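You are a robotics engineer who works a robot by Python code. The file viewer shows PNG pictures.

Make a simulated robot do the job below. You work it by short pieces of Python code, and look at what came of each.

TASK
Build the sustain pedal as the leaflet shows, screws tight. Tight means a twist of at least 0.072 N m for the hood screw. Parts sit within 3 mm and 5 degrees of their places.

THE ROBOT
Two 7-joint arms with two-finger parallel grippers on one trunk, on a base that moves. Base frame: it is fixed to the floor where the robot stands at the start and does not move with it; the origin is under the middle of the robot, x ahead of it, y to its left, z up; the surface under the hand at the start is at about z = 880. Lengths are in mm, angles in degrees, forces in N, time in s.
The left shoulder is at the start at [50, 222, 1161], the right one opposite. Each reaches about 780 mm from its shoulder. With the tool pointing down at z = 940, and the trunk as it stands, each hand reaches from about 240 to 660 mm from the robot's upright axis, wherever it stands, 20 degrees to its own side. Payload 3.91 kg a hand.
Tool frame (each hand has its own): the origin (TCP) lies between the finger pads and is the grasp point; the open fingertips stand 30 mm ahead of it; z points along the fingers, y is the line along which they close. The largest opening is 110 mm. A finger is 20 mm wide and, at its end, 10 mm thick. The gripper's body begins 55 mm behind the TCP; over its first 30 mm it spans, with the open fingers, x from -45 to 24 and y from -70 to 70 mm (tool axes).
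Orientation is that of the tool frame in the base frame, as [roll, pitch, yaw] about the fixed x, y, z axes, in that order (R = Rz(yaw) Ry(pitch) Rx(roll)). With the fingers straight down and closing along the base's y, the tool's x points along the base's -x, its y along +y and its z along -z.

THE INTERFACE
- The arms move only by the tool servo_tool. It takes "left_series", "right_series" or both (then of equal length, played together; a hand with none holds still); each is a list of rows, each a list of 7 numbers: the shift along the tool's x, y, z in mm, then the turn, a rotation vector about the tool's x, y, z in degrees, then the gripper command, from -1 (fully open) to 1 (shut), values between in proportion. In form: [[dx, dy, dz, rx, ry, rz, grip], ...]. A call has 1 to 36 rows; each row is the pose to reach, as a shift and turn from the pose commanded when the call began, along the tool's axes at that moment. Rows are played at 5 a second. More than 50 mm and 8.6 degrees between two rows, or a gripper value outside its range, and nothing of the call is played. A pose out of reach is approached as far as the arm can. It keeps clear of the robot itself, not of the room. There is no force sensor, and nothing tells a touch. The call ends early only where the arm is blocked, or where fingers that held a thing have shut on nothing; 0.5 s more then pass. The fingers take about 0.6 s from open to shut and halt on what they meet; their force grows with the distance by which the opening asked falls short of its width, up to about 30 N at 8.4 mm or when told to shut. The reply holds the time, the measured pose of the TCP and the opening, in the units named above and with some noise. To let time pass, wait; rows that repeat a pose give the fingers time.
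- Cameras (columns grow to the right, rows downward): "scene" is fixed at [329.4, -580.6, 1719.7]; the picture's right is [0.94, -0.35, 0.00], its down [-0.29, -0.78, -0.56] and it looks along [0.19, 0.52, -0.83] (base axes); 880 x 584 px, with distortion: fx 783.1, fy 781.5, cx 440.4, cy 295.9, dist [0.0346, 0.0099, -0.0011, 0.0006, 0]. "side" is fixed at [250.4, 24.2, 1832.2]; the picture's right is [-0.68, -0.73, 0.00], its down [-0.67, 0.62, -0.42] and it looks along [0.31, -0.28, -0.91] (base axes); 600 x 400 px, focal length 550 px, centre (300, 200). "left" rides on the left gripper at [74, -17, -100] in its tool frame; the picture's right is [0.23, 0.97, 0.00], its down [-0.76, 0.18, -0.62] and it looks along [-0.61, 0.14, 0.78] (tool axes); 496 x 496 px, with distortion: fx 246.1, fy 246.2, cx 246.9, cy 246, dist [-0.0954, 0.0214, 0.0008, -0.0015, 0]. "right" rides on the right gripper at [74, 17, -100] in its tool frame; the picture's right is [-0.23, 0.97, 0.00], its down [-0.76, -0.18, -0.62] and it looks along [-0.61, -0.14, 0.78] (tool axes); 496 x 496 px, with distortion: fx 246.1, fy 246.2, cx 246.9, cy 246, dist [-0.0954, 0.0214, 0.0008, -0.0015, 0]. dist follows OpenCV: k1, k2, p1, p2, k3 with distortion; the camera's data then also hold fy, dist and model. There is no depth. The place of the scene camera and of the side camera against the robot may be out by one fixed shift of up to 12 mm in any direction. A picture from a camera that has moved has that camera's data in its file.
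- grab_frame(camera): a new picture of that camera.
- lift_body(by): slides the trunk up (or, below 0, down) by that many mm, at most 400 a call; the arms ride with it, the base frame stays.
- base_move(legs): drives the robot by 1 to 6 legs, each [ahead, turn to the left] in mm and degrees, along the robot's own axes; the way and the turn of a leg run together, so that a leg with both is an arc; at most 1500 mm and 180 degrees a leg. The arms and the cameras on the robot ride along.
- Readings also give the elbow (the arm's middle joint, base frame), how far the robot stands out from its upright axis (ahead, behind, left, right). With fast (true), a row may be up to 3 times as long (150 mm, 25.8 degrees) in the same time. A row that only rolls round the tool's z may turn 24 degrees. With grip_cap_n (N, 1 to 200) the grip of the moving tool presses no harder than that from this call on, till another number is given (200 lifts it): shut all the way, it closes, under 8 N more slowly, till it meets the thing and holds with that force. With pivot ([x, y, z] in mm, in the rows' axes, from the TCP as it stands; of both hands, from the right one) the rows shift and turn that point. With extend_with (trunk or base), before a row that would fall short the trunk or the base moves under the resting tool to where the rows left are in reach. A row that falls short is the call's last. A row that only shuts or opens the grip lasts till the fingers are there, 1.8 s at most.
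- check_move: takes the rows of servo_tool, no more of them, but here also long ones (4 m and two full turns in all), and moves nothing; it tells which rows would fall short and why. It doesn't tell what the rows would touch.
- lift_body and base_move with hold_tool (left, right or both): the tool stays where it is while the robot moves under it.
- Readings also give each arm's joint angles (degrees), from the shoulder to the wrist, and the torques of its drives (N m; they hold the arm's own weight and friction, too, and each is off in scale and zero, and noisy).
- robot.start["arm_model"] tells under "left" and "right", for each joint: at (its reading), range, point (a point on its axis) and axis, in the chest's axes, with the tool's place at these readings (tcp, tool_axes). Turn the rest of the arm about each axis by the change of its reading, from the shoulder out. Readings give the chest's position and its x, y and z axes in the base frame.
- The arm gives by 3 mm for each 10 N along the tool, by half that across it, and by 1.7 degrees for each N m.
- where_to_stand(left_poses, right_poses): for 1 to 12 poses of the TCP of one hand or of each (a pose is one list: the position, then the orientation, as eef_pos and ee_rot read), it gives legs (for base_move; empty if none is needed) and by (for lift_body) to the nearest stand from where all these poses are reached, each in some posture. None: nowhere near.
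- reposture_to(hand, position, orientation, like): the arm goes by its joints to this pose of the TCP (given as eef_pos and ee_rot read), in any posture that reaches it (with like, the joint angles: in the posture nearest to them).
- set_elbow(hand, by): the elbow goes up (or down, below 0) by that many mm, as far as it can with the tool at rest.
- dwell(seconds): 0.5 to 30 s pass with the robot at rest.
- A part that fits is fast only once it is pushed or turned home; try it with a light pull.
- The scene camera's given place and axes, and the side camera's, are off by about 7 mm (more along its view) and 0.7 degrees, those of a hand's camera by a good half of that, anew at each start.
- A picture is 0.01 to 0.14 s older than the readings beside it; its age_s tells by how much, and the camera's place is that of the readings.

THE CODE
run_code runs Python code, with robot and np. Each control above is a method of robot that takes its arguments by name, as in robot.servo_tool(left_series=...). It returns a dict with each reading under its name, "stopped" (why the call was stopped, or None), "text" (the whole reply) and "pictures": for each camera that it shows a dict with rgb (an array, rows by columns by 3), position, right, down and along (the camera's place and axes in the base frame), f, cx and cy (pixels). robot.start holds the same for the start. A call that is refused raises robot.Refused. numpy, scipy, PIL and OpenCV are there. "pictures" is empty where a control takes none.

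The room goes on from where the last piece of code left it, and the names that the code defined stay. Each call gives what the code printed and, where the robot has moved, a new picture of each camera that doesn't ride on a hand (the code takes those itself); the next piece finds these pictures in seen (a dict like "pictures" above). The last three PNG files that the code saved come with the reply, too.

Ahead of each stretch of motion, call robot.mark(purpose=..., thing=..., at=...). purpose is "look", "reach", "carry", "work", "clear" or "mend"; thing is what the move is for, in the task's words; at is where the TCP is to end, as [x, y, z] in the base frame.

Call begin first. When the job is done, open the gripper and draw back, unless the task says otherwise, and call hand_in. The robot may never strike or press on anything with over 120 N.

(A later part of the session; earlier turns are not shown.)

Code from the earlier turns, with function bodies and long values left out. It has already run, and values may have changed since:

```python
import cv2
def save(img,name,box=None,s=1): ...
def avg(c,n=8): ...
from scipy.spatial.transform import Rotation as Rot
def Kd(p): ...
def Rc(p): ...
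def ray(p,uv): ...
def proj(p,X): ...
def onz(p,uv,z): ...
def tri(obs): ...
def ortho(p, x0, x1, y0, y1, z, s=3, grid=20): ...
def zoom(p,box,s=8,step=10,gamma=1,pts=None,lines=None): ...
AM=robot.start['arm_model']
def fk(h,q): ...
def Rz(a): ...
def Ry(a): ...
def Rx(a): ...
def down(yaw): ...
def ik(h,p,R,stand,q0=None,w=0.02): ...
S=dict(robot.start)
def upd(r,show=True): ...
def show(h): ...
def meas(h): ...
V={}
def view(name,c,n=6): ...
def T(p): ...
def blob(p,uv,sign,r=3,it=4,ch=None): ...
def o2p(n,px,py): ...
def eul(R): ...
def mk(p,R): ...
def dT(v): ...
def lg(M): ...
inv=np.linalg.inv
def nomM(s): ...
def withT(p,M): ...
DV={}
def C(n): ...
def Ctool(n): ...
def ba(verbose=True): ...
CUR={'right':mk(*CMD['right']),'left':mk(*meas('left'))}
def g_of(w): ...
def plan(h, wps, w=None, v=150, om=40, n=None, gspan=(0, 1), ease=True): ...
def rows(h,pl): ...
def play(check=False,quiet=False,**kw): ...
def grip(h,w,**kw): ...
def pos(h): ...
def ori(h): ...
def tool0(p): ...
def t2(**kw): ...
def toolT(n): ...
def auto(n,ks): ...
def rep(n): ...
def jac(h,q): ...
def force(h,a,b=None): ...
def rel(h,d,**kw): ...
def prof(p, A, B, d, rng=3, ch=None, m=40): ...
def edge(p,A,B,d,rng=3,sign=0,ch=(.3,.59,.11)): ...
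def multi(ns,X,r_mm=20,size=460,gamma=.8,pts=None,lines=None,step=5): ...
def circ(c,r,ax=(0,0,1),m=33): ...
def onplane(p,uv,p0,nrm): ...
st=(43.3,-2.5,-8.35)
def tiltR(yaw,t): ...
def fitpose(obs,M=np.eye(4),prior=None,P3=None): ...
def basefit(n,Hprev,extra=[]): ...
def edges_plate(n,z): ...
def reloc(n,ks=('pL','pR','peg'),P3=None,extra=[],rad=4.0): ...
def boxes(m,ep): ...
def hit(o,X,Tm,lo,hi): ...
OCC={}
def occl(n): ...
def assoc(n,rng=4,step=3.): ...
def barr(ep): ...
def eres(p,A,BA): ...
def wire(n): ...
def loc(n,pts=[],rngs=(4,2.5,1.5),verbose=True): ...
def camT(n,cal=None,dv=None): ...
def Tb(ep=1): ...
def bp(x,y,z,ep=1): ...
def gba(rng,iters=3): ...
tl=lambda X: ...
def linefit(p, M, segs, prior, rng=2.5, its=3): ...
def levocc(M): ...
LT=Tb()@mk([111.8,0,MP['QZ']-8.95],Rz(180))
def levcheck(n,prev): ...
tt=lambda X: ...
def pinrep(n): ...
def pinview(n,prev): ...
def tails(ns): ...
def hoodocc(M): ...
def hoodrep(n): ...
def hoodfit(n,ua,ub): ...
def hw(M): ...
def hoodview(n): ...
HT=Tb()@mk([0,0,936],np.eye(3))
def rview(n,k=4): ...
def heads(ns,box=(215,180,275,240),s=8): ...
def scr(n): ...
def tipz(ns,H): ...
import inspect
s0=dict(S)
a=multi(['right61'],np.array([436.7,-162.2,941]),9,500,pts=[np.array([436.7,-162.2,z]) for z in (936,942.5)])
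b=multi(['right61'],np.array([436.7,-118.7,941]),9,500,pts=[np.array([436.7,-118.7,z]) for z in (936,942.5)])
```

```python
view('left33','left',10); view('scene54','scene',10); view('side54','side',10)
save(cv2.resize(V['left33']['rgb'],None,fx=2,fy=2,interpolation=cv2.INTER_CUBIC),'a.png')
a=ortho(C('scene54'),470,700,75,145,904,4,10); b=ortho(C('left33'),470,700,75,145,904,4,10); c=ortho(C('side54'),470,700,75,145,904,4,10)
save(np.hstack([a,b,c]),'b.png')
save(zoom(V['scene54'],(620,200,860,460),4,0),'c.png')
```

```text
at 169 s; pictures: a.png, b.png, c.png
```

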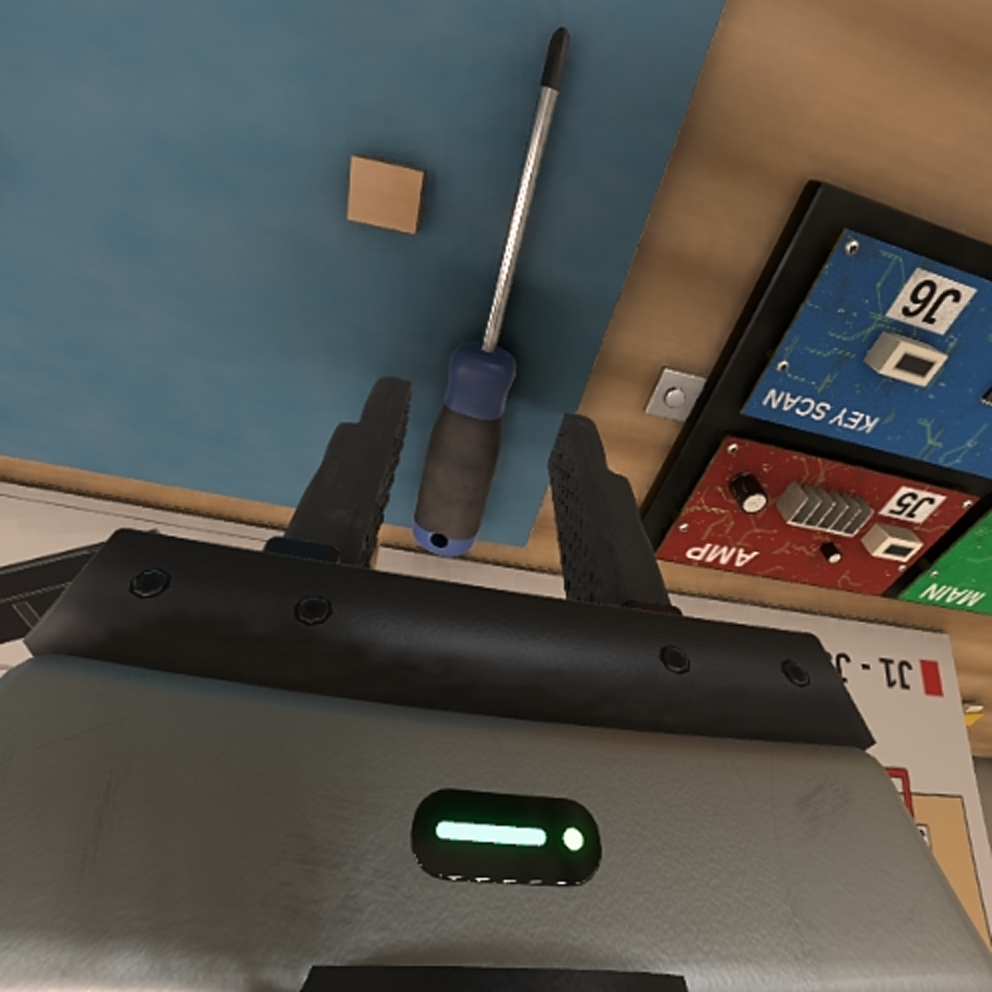

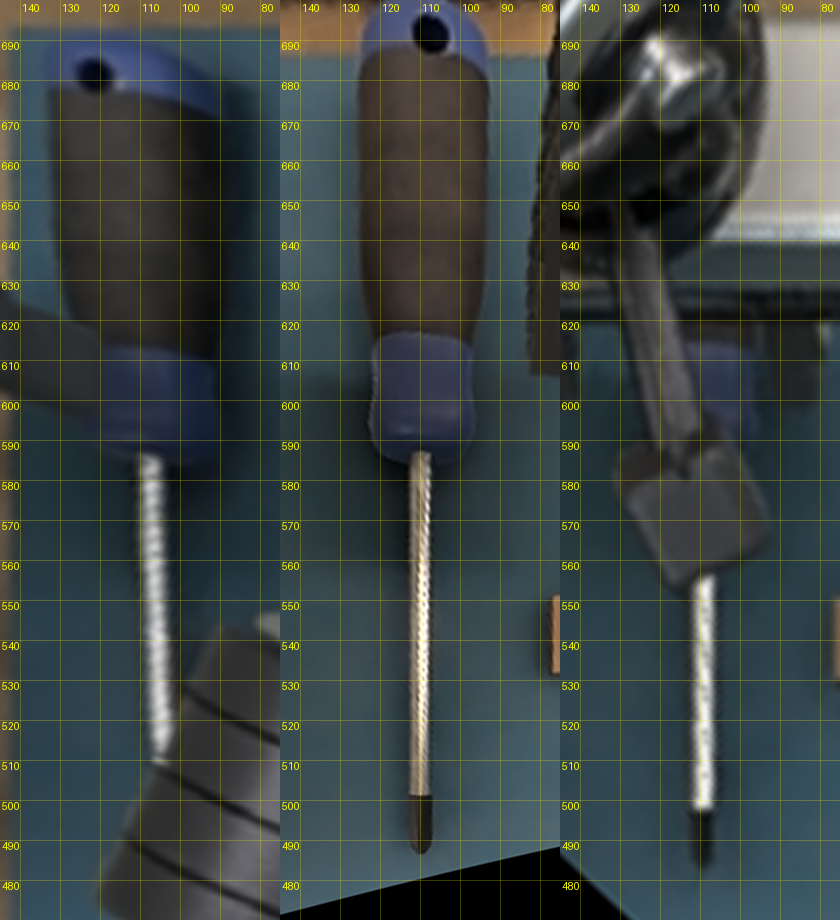

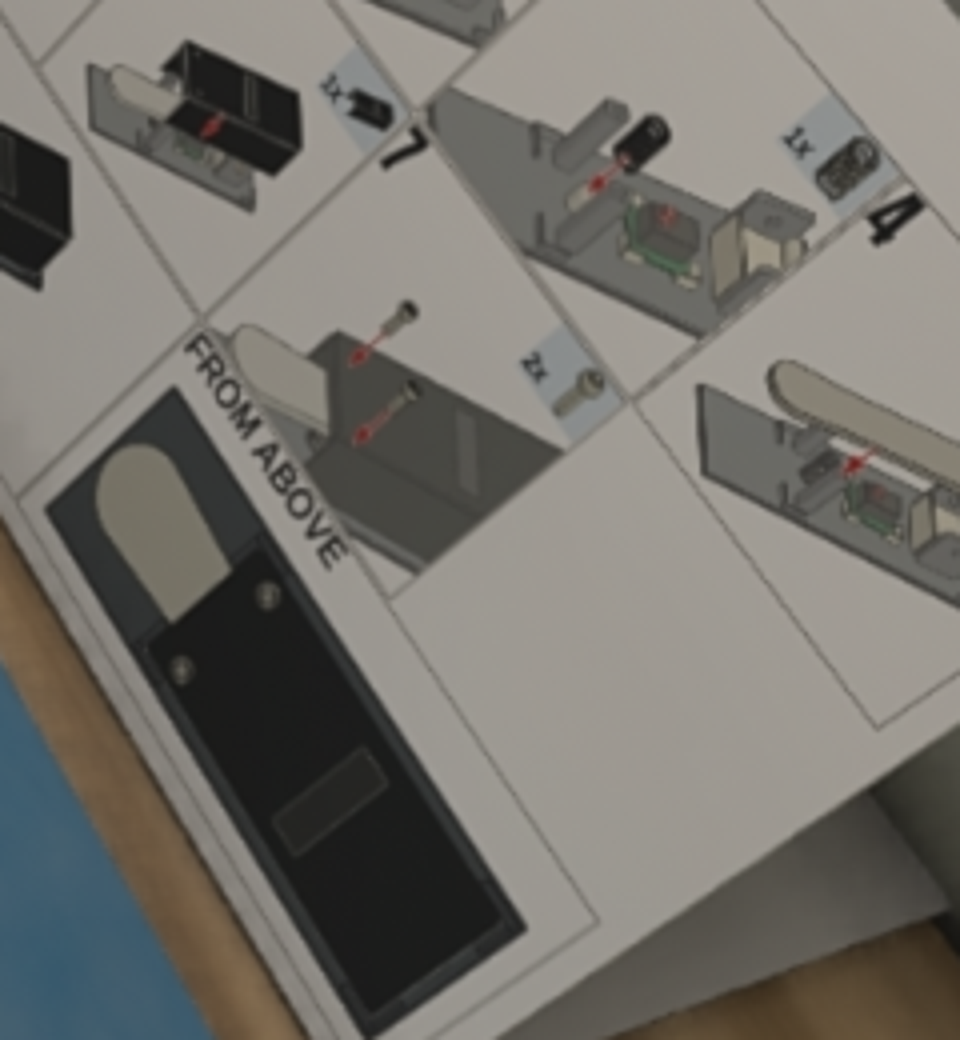

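```python
print(AM['left']['range'],AM['right']['range'],st)
def Rh(az,t=0):
    # tool z horizontal toward azimuth az, tilted down by t; tool x down
    return Rz(az)@Ry(-(90-t))@down(180)
print(Rh(0))
ql=S['left_joint angles']; qr=S['right_joint angles']
qg,e,el=ik('left',[603,112,924],down(180),st,ql);print('grasp',qg.round(0),e,el)
from scipy.spatial.transform import Slerp
for az in(-60,-70,-80,-100,-110,-120):
    d=np.array([np.cos(np.radians(az)),np.sin(np.radians(az)),0])
    ax=np.array([436.7,-118.7,1035])-65*d
    P=ax-20*d; q=qg.copy(); sl=Slerp([0,1],Rot.from_matrix([down(180),Rh(az)])); em=0
    for u in np.linspace(0,1,15):
        q,e,el=ik('left',np.array([603,112,1000])*(1-u)+P*u,sl(u).as_matrix(),st,q); em=max(em,e)
    print(az,P.round(0),q.round(0),round(em,2),el.round(0), 'wrist',(Rz(st[2])@fk('left',q)[2][5]+[st[0],st[1],1161]).round(0))
for P in ([458,-58,1087],[437,-119,1112],[437,-162,1112],[437,-119,1135]):
    for yaw in (225,180):
        q,e,el=ik('right',P,down(yaw),st,qr);print(P,yaw,q.round(0),round(e,2),el.round(0))
```

```text
[[-66.0, 170.0], [-23.0, 147.0], [-147.0, 147.0], [2.0, 144.0], [-164.0, 164.0], [-115.0, 115.0], [-172.0, 172.0]] [[-66.0, 170.0], [-23.0, 147.0], [-147.0, 147.0], [2.0, 144.0], [-164.0, 164.0], [-115.0, 115.0], [-172.0, 172.0]] (43.3, -2.5, -8.35)
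[[-0. -0.  1.]
 [ 0.  1.  0.]
 [-1.  0. -0.]]
grasp [  96.   32. -109.   75.  -81.   76. -131.] 0.0013971962135155736 [ 404.93  311.22 1180.72]
-60 [ 394.  -45. 1035.] [   6.   33.  -38.  141. -161.   30. -166.] 6.63 [191. 356. 909.] wrist [ 299.  119. 1035.]
-70 [ 408.  -39. 1035.] [  30.   51.  -56.  135. -161.   13. -146.] 0.02 [264. 414. 994.] wrist [ 343.  140. 1035.]
-80 [ 422.  -35. 1035.] [  55.   58.  -79.  127. -157.   -5. -139.] 0.01 [ 305.  427. 1063.] wrist [ 389.  152. 1035.]
-100 [ 451.  -35. 1035.] [ 105.   41. -135.  106. -134.  -47. -145.] 32.91 [ 379.  359. 1207.] wrist [ 484.  152. 1035.]
-110 [ 466.  -39. 1035.] [ 103.   35. -134.   93. -144.  -59. -134.] 62.43 [ 394.  331. 1203.] wrist [ 531.  140. 1035.]
-120 [ 479.  -45. 1035.] [ 100.   27. -133.   80. -148.  -73. -127.] 91.47 [ 409.  293. 1196.] wrist [ 574.  119. 1035.]
[458, -58, 1087] 225 [ 101.   12.  -82.   88.  -79.  100. -156.] 0.01 [ 340. -315. 1222.]
[458, -58, 1087] 180 [ 103.   13.  -85.   88.  -77.   99. -111.] 0.01 [ 338. -316. 1230.]
[437, -119, 1112] 225 [ 103.   24.  -80.   97.  -76.  104. -157.] 0.01 [ 315. -370. 1228.]
[437, -119, 1112] 180 [ 106.   24.  -83.   97.  -74.  101. -113.] 0.0 [ 311. -371. 1239.]
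[437, -162, 1112] 225 [ 103.   31.  -79.  100.  -76.  105. -161.] 0.01 [ 296. -401. 1224.]
[437, -162, 1112] 180 [ 106.   31.  -83.  100.  -74.  103. -117.] 0.0 [ 292. -402. 1234.]
[437, -119, 1135] 225 [ 105.   23.  -78.   95.  -74.  106. -157.] 0.01 [ 314. -366. 1239.]
[437, -119, 1135] 180 [ 108.   23.  -81.   95.  -72.  104. -113.] 0.0 [ 310. -367. 1251.]
at 169 s; pictures: none, as the robot has not moved
```

```python
def sweep(h,q,A,B,m=12):
    sl=Slerp([0,1],Rot.from_matrix([A[1],B[1]])); em=0; mg=999; rg=np.array(AM[h]['range'])
    for u in np.linspace(0,1,m):
        q,e,el=ik(h,np.array(A[0])*(1-u)+np.array(B[0])*u,sl(u).as_matrix(),st,q); em=max(em,e); mg=min(mg,np.min(np.minimum(q-rg[:,0],rg[:,1]-q)))
    return q,round(em,2),round(mg),el.round(0)
for az in(-45,-60,-75,-90):
  for t in (20,35,50):
    d=np.array([np.cos(np.radians(az)),np.sin(np.radians(az)),0]); R=Rh(az,t)
    P=np.array([436.7,-118.7,1030])-85*d
    q,em,mg,el=sweep('left',qg,([603,112,1000],down(180)),(P,R))
    Pr=P+R@[-52,0,20]; Rr=np.c_[-R[:,1],-R[:,2],R[:,0]]
    q2,em2,mg2,el2=sweep('right',qr,([438,-162,1050],down(180)),(Pr,Rr))
    print(az,t,P.round(0),q.round(0),em,mg,el,'| R',Pr.round(0),eul(Rr).round(0),q2.round(0),em2,mg2)
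```

```text
Traceback (most recent call last):
  File "code95", line 13, in <module>
    print(az,t,P.round(0),q.round(0),em,mg,el,'| R',Pr.round(0),eul(Rr).round(0),q2.round(0),em2,mg2)
                                                                ^^^^^^^^^^^^^
AttributeError: 'list' object has no attribute 'round'. Did you mean: 'count'?
at 169 s; pictures: none, as the robot has not moved
```

```python
for az in(-45,-60,-75,-90):
  for t in (0,20,35,50):
    d=np.array([np.cos(np.radians(az)),np.sin(np.radians(az)),0]); R=Rh(az,t)
    P=np.array([436.7,-118.7,1030])-85*d+([80,0,0] if az>-70 else [0,0,0])
    q,em,mg,el=sweep('left',qg,([603,112,1000],down(180)),(P,R))
    Pr=P+R@[-52,0,20]; Rr=np.c_[-R[:,1],-R[:,2],R[:,0]]
    q2,em2,mg2,el2=sweep('right',qr,([438,-162,1050],down(180)),(Pr,Rr))
    print(az,t,P.round(0),q.round(0),em,mg,el,'| R',Pr.round(0),np.round(eul(Rr)),q2.round(0),em2,mg2)
```

```text
-45 0 [ 457.  -59. 1030.] [  10.   22.  -32.  132. -161.   37. -169.] 29.71 3 [205. 302. 889.] | R [ 471.  -73. 1082.] [-180.    0. -135.] [ 101.   14.  -83.   87.  -80.  100. -159.] 0.0 13
-45 20 [ 457.  -59. 1030.] [  29.   25.  -42.  135. -161.   68. -153.] 13.84 3 [287. 299. 927.] | R [ 482.  -84. 1072.] [ 160.    0. -135.] [  93.   16.  -76.   76.  -71.  102. -169.] 0.0 3
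-45 35 [ 457.  -59. 1030.] [  98.   36. -103.  132. -146.   59.  -99.] 0.0 12 [ 396.  331. 1193.] | R [ 489.  -91. 1061.] [ 145.    0. -135.] [  78.   13.  -56.   69.  -77.  112. -169.] 9.29 3
-45 50 [ 457.  -59. 1030.] [ 105.   32. -102.  125. -119.   59. -111.] 0.0 19 [ 398.  310. 1227.] | R [ 494.  -96. 1048.] [ 130.    0. -135.] [  72.   13.  -51.   65.  -70.  112. -169.] 22.8 3
-60 0 [ 474.  -45. 1030.] [  27.   41.  -48.  126. -161.   19. -151.] 0.04 3 [268. 376. 959.] | R [ 484.  -62. 1082.] [-180.    0. -150.] [ 102.   11.  -84.   82.  -80.   99. -146.] 0.0 16
-60 20 [ 474.  -45. 1030.] [  80.   50.  -94.  129. -161.   31. -115.] 0.0 3 [ 356.  395. 1124.] | R [ 492.  -77. 1072.] [ 160.    0. -150.] [  94.   17.  -78.   77.  -71.   95. -155.] 0.0 17
-60 35 [ 474.  -45. 1030.] [  95.   46. -100.  127. -131.   39. -129.] 0.0 17 [ 373.  375. 1176.] | R [ 497.  -85. 1061.] [ 145.    0. -150.] [  87.   20.  -74.   72.  -63.   94. -162.] 0.0 10
-60 50 [ 474.  -45. 1030.] [ 102.   39. -100.  121. -107.   49. -141.] 0.0 23 [ 386.  346. 1208.] | R [ 501.  -91. 1048.] [ 130.    0. -150.] [  80.   21.  -70.   66.  -55.   95. -169.] 0.0 3
-75 0 [ 415.  -37. 1030.] [  41.   55.  -67.  131. -161.    3. -141.] 0.01 3 [ 285.  424. 1028.] | R [ 420.  -56. 1082.] [ 180.    0. -165.] [ 103.   15.  -83.   98.  -76.   98. -119.] 0.0 17
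-75 20 [ 415.  -37. 1030.] [  81.   57.  -96.  135. -142.   18. -138.] 0.0 9 [ 334.  420. 1131.] | R [ 424.  -72. 1072.] [ 160.    0. -165.] [  94.   27.  -78.  101.  -71.   87. -127.] 0.0 19
-75 35 [ 415.  -37. 1030.] [  94.   52. -100.  133. -116.   32. -150.] 0.0 11 [ 355.  400. 1173.] | R [ 427.  -81. 1061.] [ 145.    0. -165.] [  86.   34.  -74.  102.  -66.   79. -135.] 0.0 19
-75 50 [ 415.  -37. 1030.] [ 100.   44.  -98.  129. -100.   47. -156.] 0.0 15 [ 375.  369. 1199.] | R [ 428.  -87. 1048.] [ 130.    0. -165.] [  76.   39.  -70.  100.  -58.   73. -146.] 0.0 19
-90 0 [ 437.  -34. 1030.] [  99.   49. -128.  116. -124.  -33. -159.] 0.05 13 [ 361.  391. 1181.] | R [ 437.  -54. 1082.] [ 180.    0. -180.] [ 103.   14.  -85.   94.  -76.   97. -107.] 0.0 18
-90 20 [ 437.  -34. 1030.] [ 120.   42. -141.  121. -127.  -20. -144.] 14.64 3 [ 358.  367. 1262.] | R [ 437.  -70. 1072.] [ 160.    0. -180.] [  95.   28.  -79.  102.  -75.   83. -112.] 0.0 19
-90 35 [ 437.  -34. 1030.] [ 130.   34. -144.  121. -153.  -15. -109.] 24.62 3 [ 349.  335. 1313.] | R [ 437.  -80. 1061.] [ 145.    0. -180.] [  87.   37.  -75.  107.  -72.   72. -119.] 0.0 19
-90 50 [ 437.  -34. 1030.] [ 118.   39. -119.  126.  -90.   29. -169.] 35.79 3 [ 367.  349. 1266.] | R [ 437.  -86. 1048.] [130.   0. 180.] [  77.   43.  -71.  108.  -66.   61. -131.] 0.0 19
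at 169 s; pictures: none, as the robot has not moved
```

```python
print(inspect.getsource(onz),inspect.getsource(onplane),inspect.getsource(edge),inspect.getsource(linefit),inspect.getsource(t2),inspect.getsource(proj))
c=C('left33'); T=toolT('left33'); print(T[:3,3],eul(T[:3,:3]))
for uv,z in [((280.5,13.5),894.9),((274.5,44),895.9),((244.2,174),901.5),((219.3,270),920.5)]:
    print(onz(c,uv,z))
AZ,TL=-62,35
RH=Rh(AZ,TL); PH=np.array([458,-35,1035.])
RRH=np.c_[-RH[:,1],-RH[:,2],RH[:,0]]; PRH=PH+RH@[-52,0,22]
print(sweep('left',qg,([603,112,1000],down(180)),(PH,RH)))
print(sweep('right',qr,([438,-162,1050],down(180)),(PRH-90*RRH[:,2],RRH)),PRH-90*RRH[:,2])
print(sweep('right',qr,([438,-162,1050],down(180)),(PRH,RRH)),PRH)
save(np.hstack([zoom(V['left33'],(255,0,305,70),10,10,.7),zoom(V['left33'],(190,150,280,290),5,10,.7)]),'a.png')
```

```text
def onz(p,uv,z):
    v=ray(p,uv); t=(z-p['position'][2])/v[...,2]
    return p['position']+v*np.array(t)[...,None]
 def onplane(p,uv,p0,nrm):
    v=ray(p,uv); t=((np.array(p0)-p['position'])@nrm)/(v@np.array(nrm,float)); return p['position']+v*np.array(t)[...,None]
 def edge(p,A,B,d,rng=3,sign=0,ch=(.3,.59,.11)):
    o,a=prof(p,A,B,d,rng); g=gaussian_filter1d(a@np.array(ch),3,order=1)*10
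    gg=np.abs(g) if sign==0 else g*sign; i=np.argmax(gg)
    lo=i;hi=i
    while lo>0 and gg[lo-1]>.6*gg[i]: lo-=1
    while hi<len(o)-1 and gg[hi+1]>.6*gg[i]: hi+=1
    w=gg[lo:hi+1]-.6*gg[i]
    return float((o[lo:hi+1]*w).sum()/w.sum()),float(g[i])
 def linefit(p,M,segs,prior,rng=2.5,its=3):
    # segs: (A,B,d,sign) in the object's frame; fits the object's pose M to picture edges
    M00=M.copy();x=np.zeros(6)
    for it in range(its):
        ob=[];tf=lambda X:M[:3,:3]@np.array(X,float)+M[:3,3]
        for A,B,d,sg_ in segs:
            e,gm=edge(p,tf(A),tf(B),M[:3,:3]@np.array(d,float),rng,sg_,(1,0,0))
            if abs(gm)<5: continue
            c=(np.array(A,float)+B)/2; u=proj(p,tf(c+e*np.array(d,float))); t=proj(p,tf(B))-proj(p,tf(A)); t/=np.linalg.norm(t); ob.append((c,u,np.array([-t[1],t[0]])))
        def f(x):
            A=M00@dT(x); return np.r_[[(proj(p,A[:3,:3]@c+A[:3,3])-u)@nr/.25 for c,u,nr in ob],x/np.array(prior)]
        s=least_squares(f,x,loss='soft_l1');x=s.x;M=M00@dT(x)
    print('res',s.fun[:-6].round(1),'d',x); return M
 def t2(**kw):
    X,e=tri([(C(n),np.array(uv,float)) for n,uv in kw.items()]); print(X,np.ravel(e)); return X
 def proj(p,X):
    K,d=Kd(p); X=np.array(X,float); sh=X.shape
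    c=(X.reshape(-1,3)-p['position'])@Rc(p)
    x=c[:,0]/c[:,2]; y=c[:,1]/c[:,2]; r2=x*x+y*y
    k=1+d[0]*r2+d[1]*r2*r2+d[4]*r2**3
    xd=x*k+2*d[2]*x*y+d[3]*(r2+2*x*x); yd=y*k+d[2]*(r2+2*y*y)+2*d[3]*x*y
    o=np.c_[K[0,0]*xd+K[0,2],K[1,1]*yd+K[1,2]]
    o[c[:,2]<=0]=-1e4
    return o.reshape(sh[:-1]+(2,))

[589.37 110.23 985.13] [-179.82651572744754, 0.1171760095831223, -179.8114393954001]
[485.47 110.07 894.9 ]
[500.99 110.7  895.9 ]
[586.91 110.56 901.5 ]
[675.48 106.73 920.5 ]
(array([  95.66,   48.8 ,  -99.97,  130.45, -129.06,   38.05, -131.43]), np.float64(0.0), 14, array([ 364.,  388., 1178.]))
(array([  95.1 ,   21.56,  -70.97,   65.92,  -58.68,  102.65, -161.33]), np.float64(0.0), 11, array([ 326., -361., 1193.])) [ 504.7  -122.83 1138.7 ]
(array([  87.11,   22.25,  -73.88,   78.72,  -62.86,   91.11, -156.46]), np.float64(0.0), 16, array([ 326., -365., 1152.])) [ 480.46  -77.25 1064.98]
at 169 s; pictures: a.png
```

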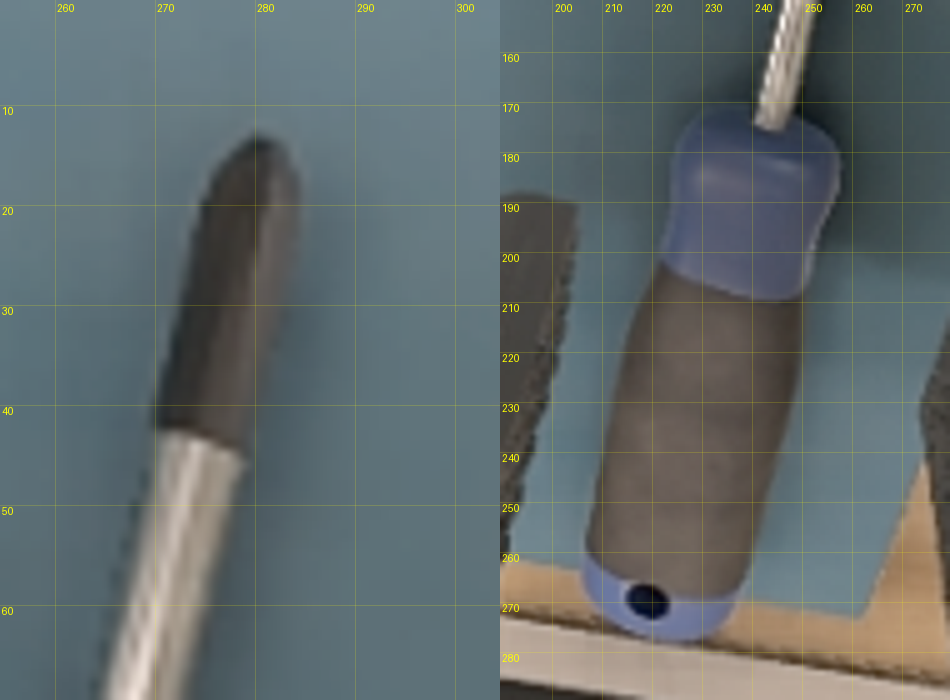

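```python
RG=Rh(-.3,86.3); PG=np.array([602.3,114,925.])
robot.mark(purpose='reach',thing='screwdriver',at=PG.tolist())
s0=dict(S)
pr=plan('right',[(pos('right')+[2,1,40],None),(PRH-90*RRH[:,2],RRH)],w=50,v=140,gspan=(.25,.9))
pl=plan('left',[([601,114,955],RG),(PG,RG)],v=60,n=len(pr))
play(left=pl,right=pr)
print(force('left',s0))
view('left34','left',6); T=toolT('left34'); print(T[:3,3],eul(T[:3,:3]))
save(cv2.resize(V['left34']['rgb'],None,fx=2,fy=2,interpolation=cv2.INTER_CUBIC),'a.png')
```

```text
left t 171.5 pos [603.3, 110.9, 924.1] rot [179.9, 3.6, 179.7] w 45.8 
  q [96.3, 33.5, -109.2, 79.0, -84.6, 73.4, -127.5] tq [12.45, -2.11, 6.06, -0.92, 0.17, 0.02, 0.02] chest [43.6, -3.5, 1161.2]
  meas-cmd [ 1.  -3.1 -0.9] [0.1  0.1  0.01]
right t 171.5 pos [504.4, -121.3, 1139.2] rot [144.8, -0.1, -151.8] w 48.9 
  q [95.5, 21.5, -72.0, 66.0, -57.9, 102.1, -161.6] tq [11.48, -0.24, 4.16, -0.13, 0.49, -0.18, -0.02] chest [43.6, -3.5, 1161.2]
  meas-cmd [-0.3   1.53  0.5 ] [0.13 0.18 0.2 ]
[-0.13 -0.54 -0.15]
Traceback (most recent call last):
  File "code98", line 8, in <module>
    view('left34','left',6); T=toolT('left34'); print(T[:3,3],eul(T[:3,:3]))
                               ~~~~~^^^^^^^^^^
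  File "code17", line 2, in toolT
    def toolT(n): c=V[n]['cam']; return camT(n)@inv(M0[c]@dT(CAL[c]))
                                        ~~~~^^^
  File "code40", line 15, in camT
    if 'T0' not in p: p['T0']=tool0(p)
                              ~~~~~^^^
  File "code14", line 3, in tool0
    A=mk(*p['tool']); B=T(p)@inv(M0[p['cam']])
                        ~^^^
TypeError: 'numpy.ndarray' object is not callable
at 171 s; pictures: scene, side
```

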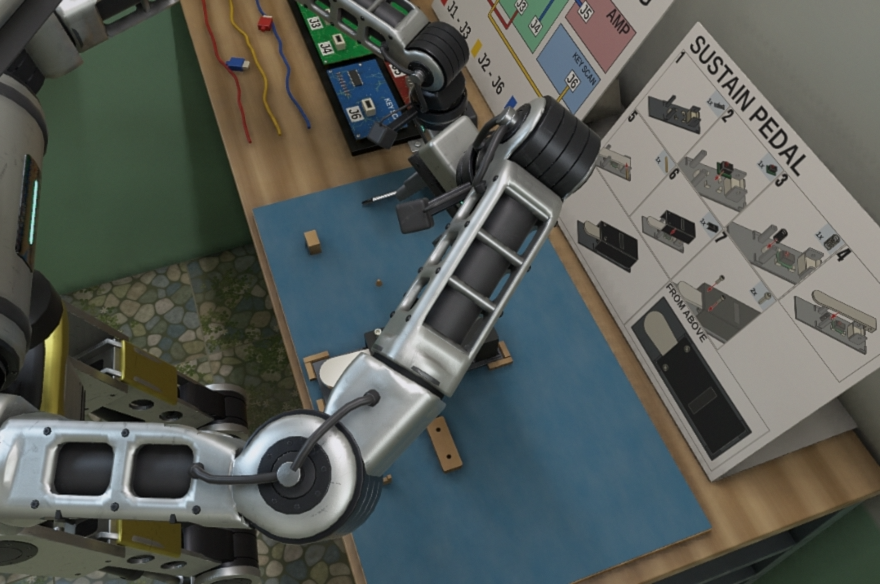

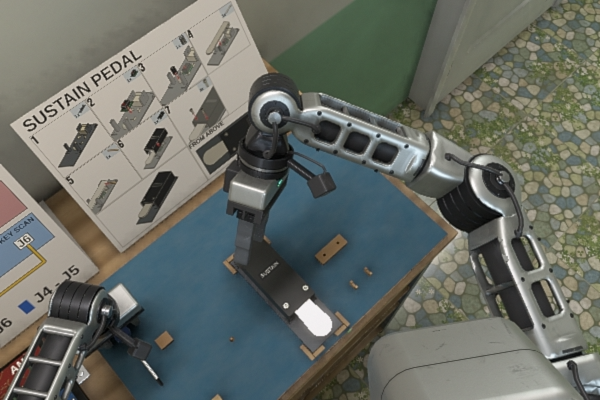

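```python
import linecache,re
src=[(k,''.join(v[2])) for k,v in linecache.cache.items() if k.startswith('code') and len(v)>2]
defs={}
for k,s_ in src:
    for m in re.finditer(r'^def (\w+)\(.*$',s_,re.M): defs[m.group(1)]=(k,m.group(0))
print({n:v for n,v in defs.items() if not callable(globals().get(n))})
def T(p): return mk(p['position'],Rc(p))
TT=toolT('left34'); print(TT[:3,3],eul(TT[:3,:3]))
save(cv2.resize(V['left34']['rgb'],None,fx=2,fy=2,interpolation=cv2.INTER_CUBIC),'a.png')
```

```text
{'T': ('code99', "def T(p): return mk(p['position'],Rc(p))")}
[602.34 109.64 925.26] [179.96171532751873, 3.6742169054122336, 179.73611036666094]
at 171 s; pictures: a.png
```

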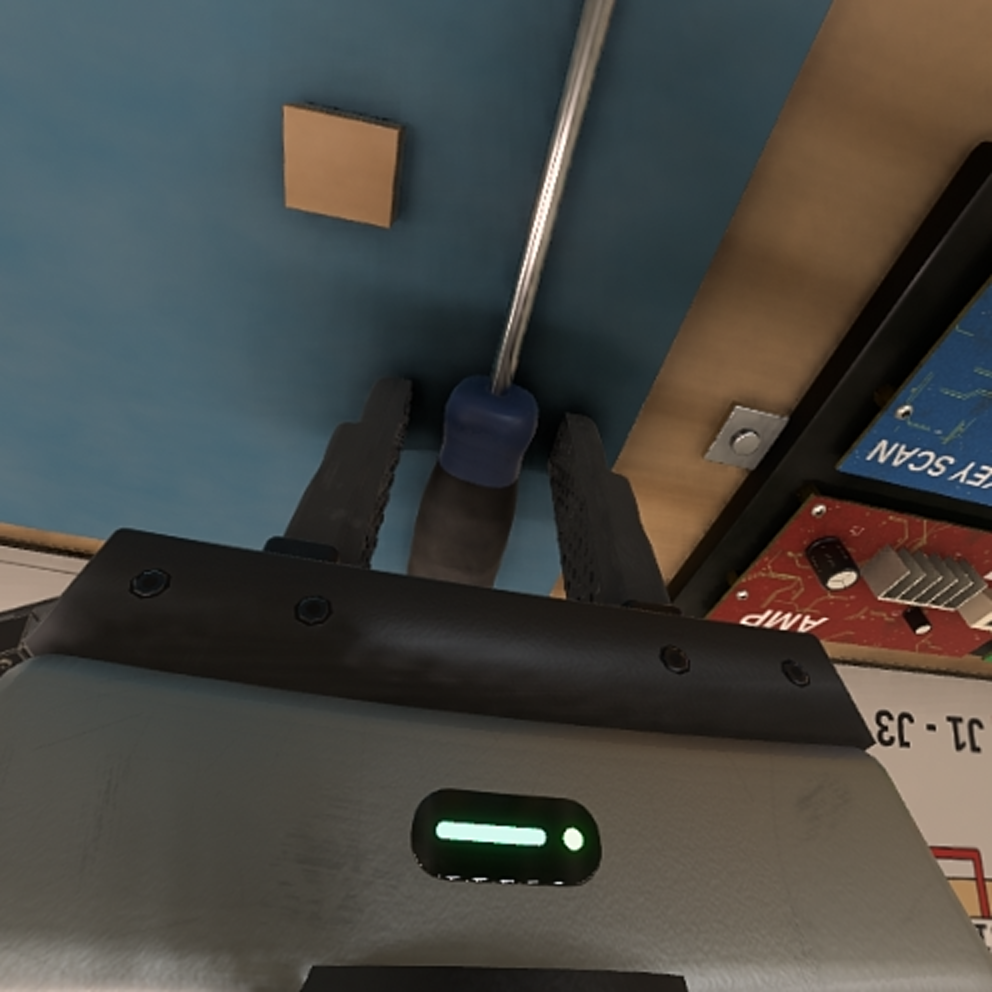

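```python
play(left=[(CUR['left'].copy(),1.0)],grip_cap_n=200)
view('left35','left',6)
save(np.hstack([zoom(V[k],(170,0,330,300),3,20,.7,pts=proj(Ctool(k),[[x,0,22.5] for x in (16,40,80)])) for k in('left34','left35')]),'a.png')
```

```text
left t 172.0 pos [603.3, 111.0, 924.0] rot [179.9, 3.6, 179.7] w 26.4 
  q [96.3, 33.5, -109.2, 79.1, -84.7, 73.4, -127.5] tq [12.38, -1.76, 6.11, -1.01, 0.16, -0.04, -0.01] chest [43.6, -3.4, 1161.2]
  meas-cmd [ 1. -3. -1.] [0.1  0.1  0.01]
at 172 s; pictures: scene, side, a.png
```

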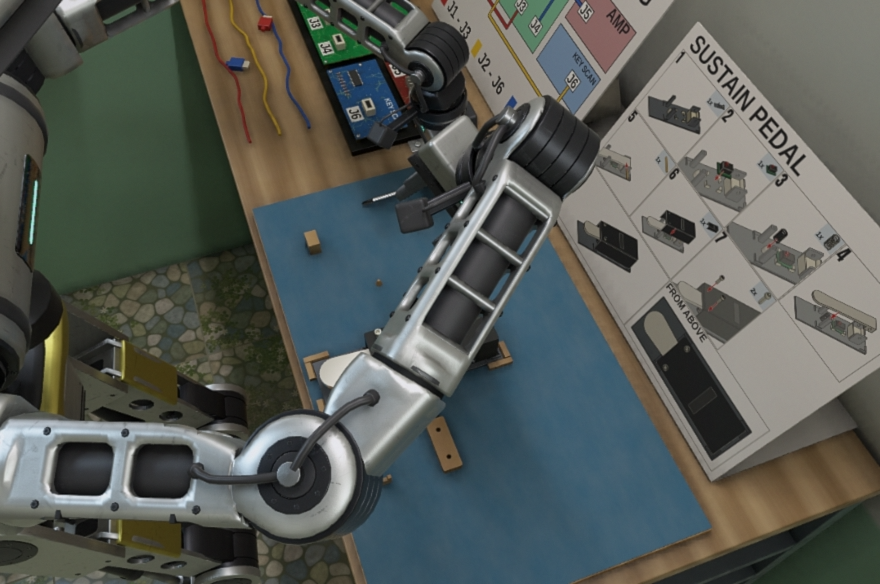

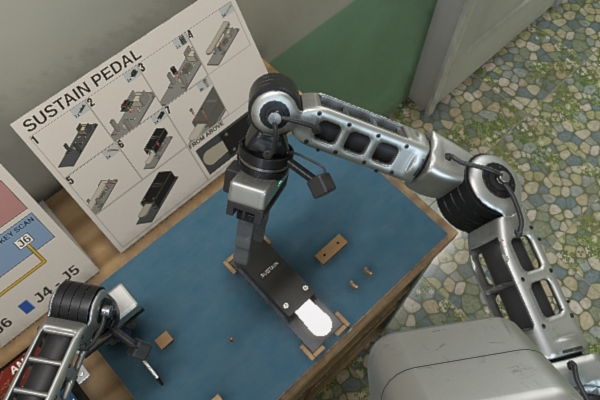

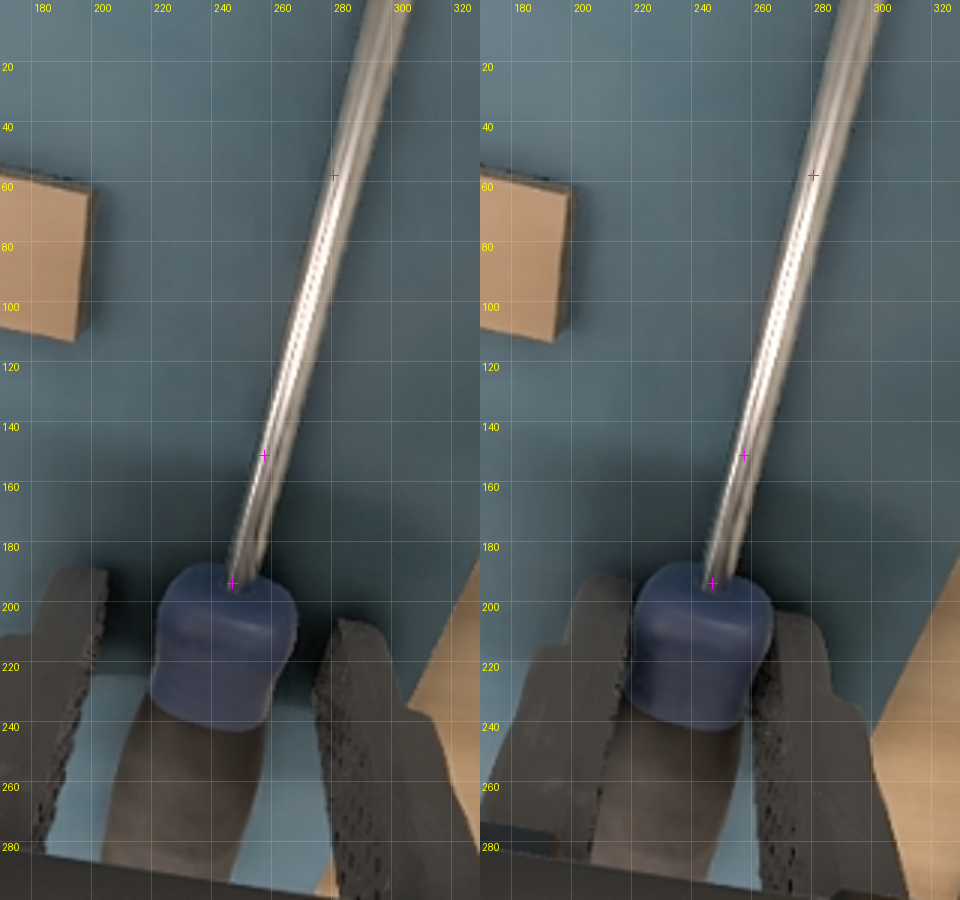

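```python
robot.mark(purpose='carry',thing='screwdriver',at=PH.tolist())
rel('left',np.array([-3,-1,40.]),v=90)
view('left36','left',4)
box=(slice(185,290),slice(222,258))
df=np.abs(V['left36']['rgb'][box].astype(float)-V['left35']['rgb'][box]).mean(); print('diff',df,S['left_width'])
save(np.hstack([zoom(V[k],(170,0,330,300),3,20,.7,pts=proj(Ctool(k),[[x,0,22.5] for x in (16,40,80)])) for k in('left35','left36')]),'a.png')
pl=plan('left',[([570,80,1010],Slerp([0,1],Rot.from_matrix([RG,RH]))(.25).as_matrix()),(PH,RH)],v=130,om=36)
for M,g_ in pl: print((M@[117,0,22,1])[:3].round(0),(inv(CUR['right'])@M@[-81,0,22,1])[:3].round(0))
play(left=pl,check=True)
```

```text
left t 173.2 pos [600.9, 110.5, 964.8] rot [180.0, 3.6, 179.7] w 26.4 
  q [100.1, 34.5, -107.3, 80.5, -82.7, 77.9, -127.4] tq [12.72, -2.06, 6.72, -1.63, 0.23, 0.05, -0.07] chest [43.7, -3.4, 1161.2]
  meas-cmd [ 1.6 -2.5 -0.2] [ 0.   0.1 -0. ]
diff 5.581569664902998 26.4
[482. 113. 938.] [-262.   -6.  220.]
[477. 111. 947.] [-249.   -2.  198.]
[470. 107. 956.] [-229.    1.  172.]
[465. 102. 956.] [-208.    1.  152.]
[460.  95. 953.] [-186.   -1.  136.]
[455.  87. 949.] [-162.   -2.  121.]
[451.  78. 946.] [-137.   -2.  107.]
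[448.  67. 942.] [-111.   -2.   95.]
[445.  55. 938.] [-85.  -2.  84.]
[442.  41. 934.] [-57.  -2.  75.]
[439.  25. 930.] [-28.  -1.  67.]
[436.  13. 927.] [-7. -0. 62.]
[435.   8. 927.] [ 0.  0. 61.]
13 every row is in reach
at 173 s; pictures: scene, side, a.png
```

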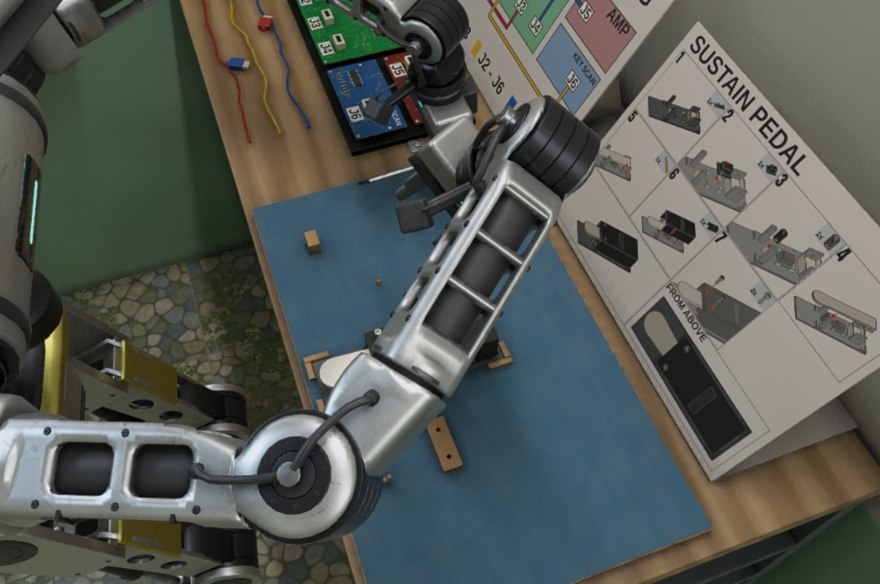

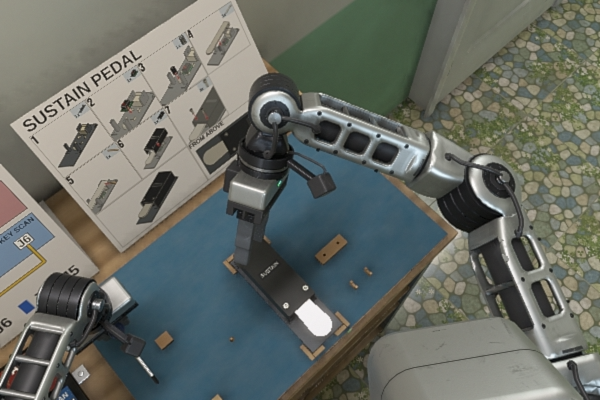

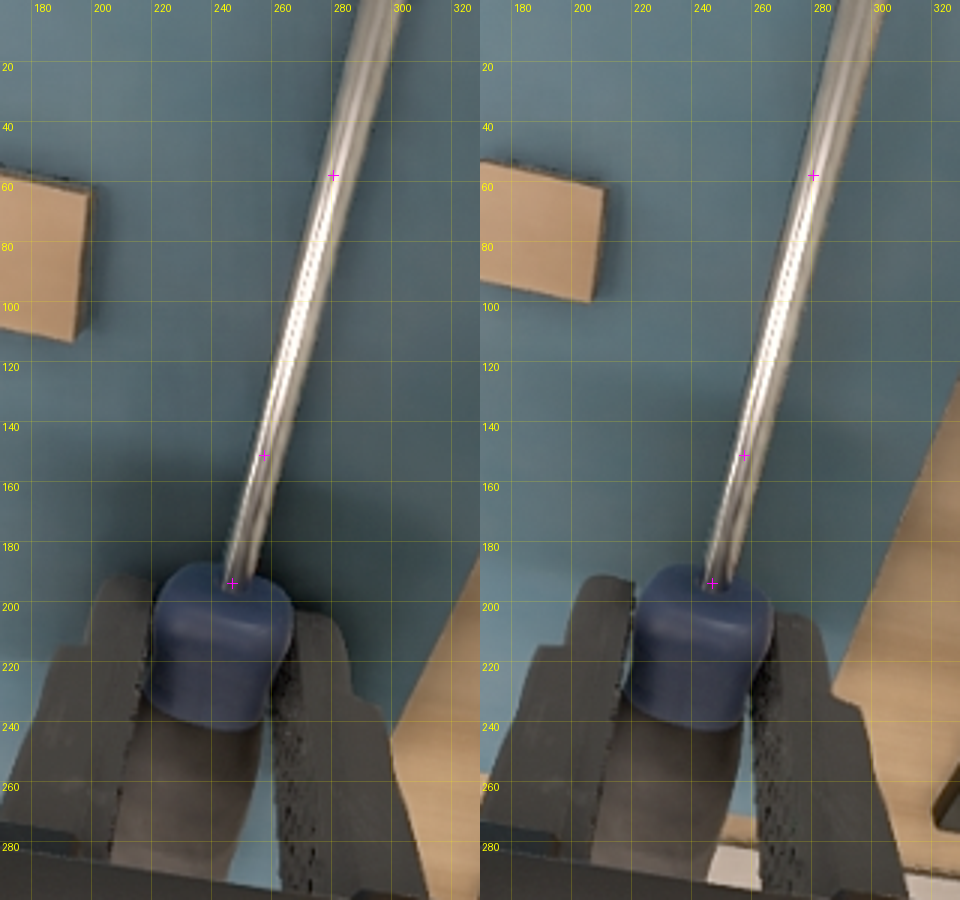

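```python
play(left=pl)
view('left37','left',8); view('right62','right',8); view('scene55','scene',6); view('side55','side',6)
save(np.hstack([zoom(V[k],(0,0,496,496),1.5,0,.8) for k in('left37','right62')]),'a.png')
TLf=toolT('left37'); TR=toolT('right62'); print(inv(TR)@TLf)
axp=np.array([(TLf@[x,0.4,22.5,1])[:3] for x in(-81,16,101.5,117)])
print((inv(TR)@np.c_[axp,np.ones(4)].T).T)
save(zoom(V['right62'],(180,60,320,260),5,10,.7,pts=proj(C('right62'),axp)),'b.png')
```

```text
left t 176.4 pos [458.6, -35.3, 1035.2] rot [179.9, 55.1, 118.1] w 26.4 
  q [96.4, 48.7, -101.0, 130.4, -129.8, 37.6, -130.5] tq [9.55, -1.5, 6.37, -0.28, -0.22, -0.52, 0.03] chest [43.7, -3.4, 1161.8]
  meas-cmd [ 0.6 -0.3  0.2] [-0.06 -0.1   0.18]
[[  0.    -1.    -0.     1.75]
 [ -0.     0.    -1.    19.73]
 [  1.     0.    -0.   139.38]
 [  0.     0.     0.     1.  ]]
[[  1.21  -2.64  58.34   1.  ]
 [  1.32  -2.79 155.34   1.  ]
 [  1.41  -2.93 240.84   1.  ]
 [  1.43  -2.95 256.34   1.  ]]
at 176 s; pictures: scene, side, a.png, b.png
```

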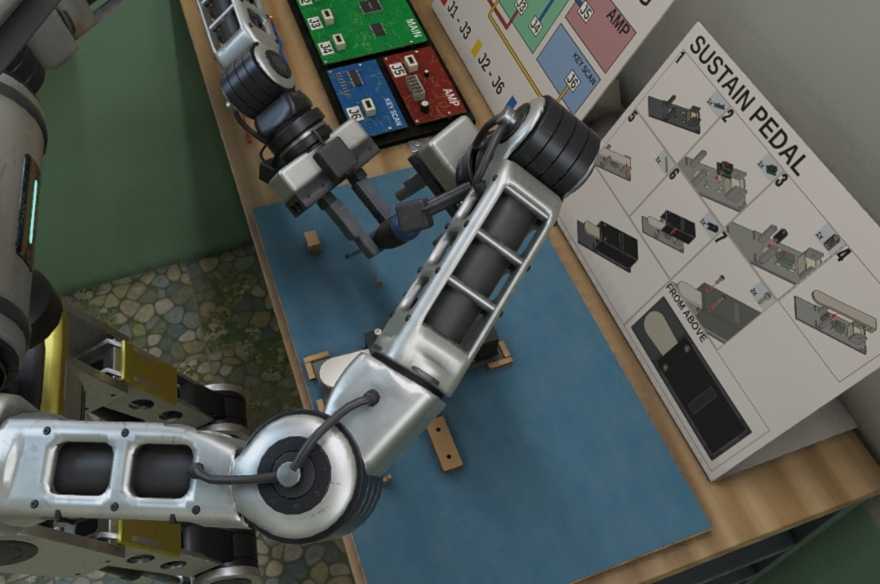

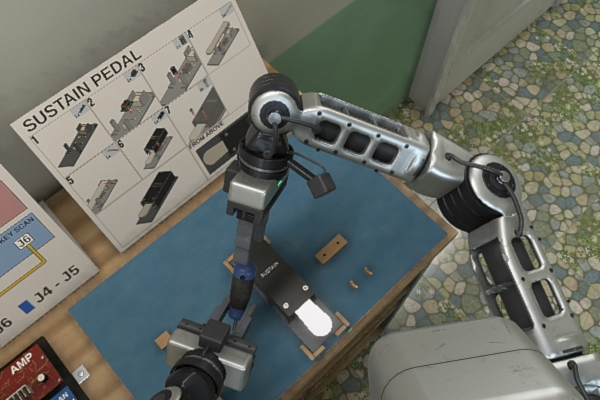

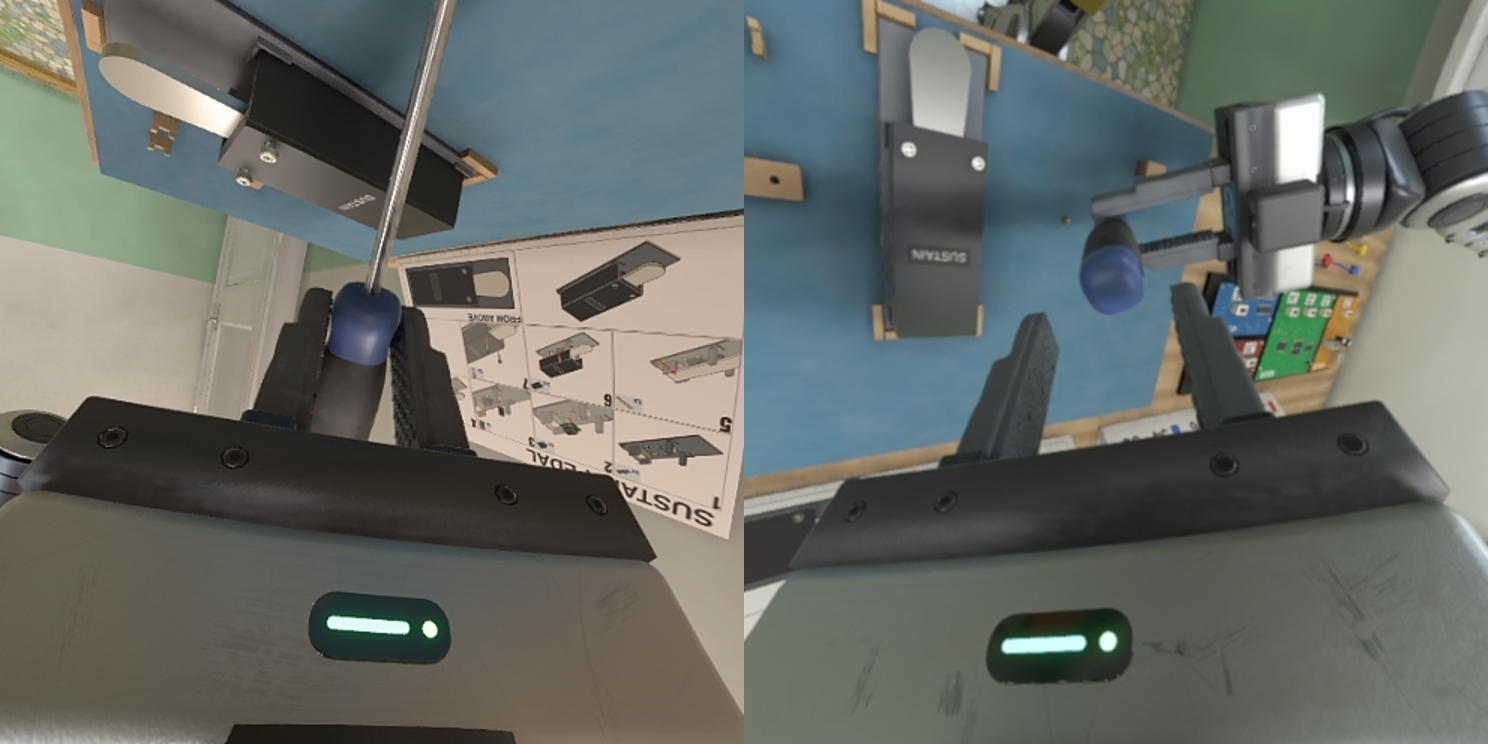

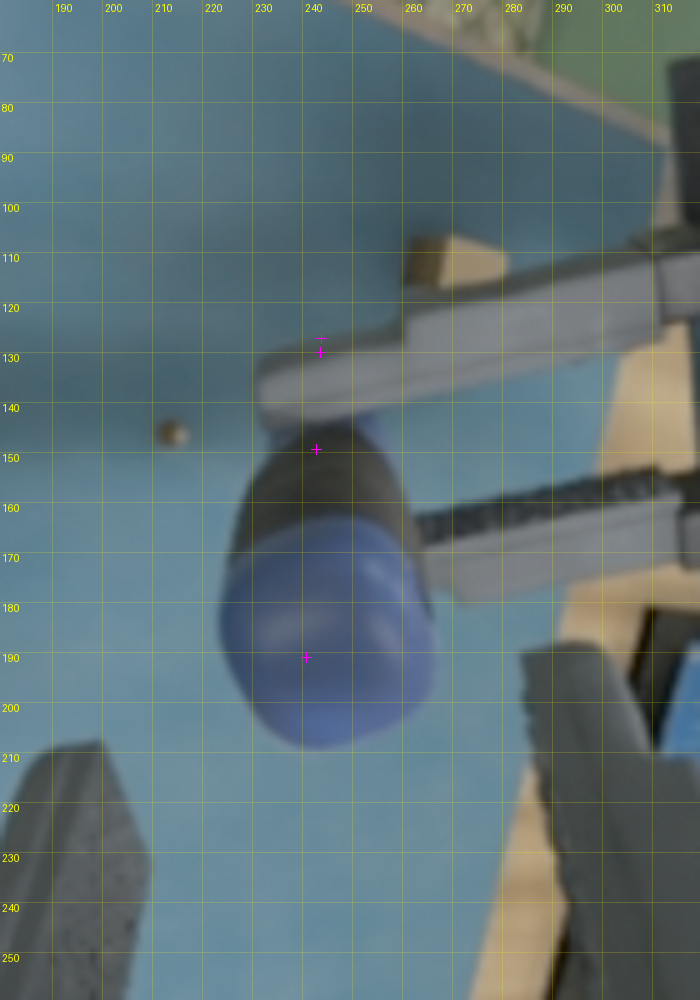

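```python
for n in('left37','right62'):
    OCC[n]=levocc(LT)+hoodocc(HT)
sc=lambda z:[np.array([436.7,-162.2,z]),np.array([436.7,-118.7,z])]
a=multi(['left37'],np.array([436.7,-162.2,941]),12,450,pts=sc(936)+sc(944))
b=multi(['left37'],np.array([436.7,-118.7,941]),12,450,pts=sc(936)+sc(944))
a2=multi(['right62'],np.array([436.7,-162.2,941]),12,450,pts=sc(936)+sc(944))
b2=multi(['right62'],np.array([436.7,-118.7,941]),12,450,pts=sc(936)+sc(944))
save(np.vstack([np.hstack([a,b]),np.hstack([a2,b2])]),'a.png')
```

```text
at 176 s; pictures: a.png
```

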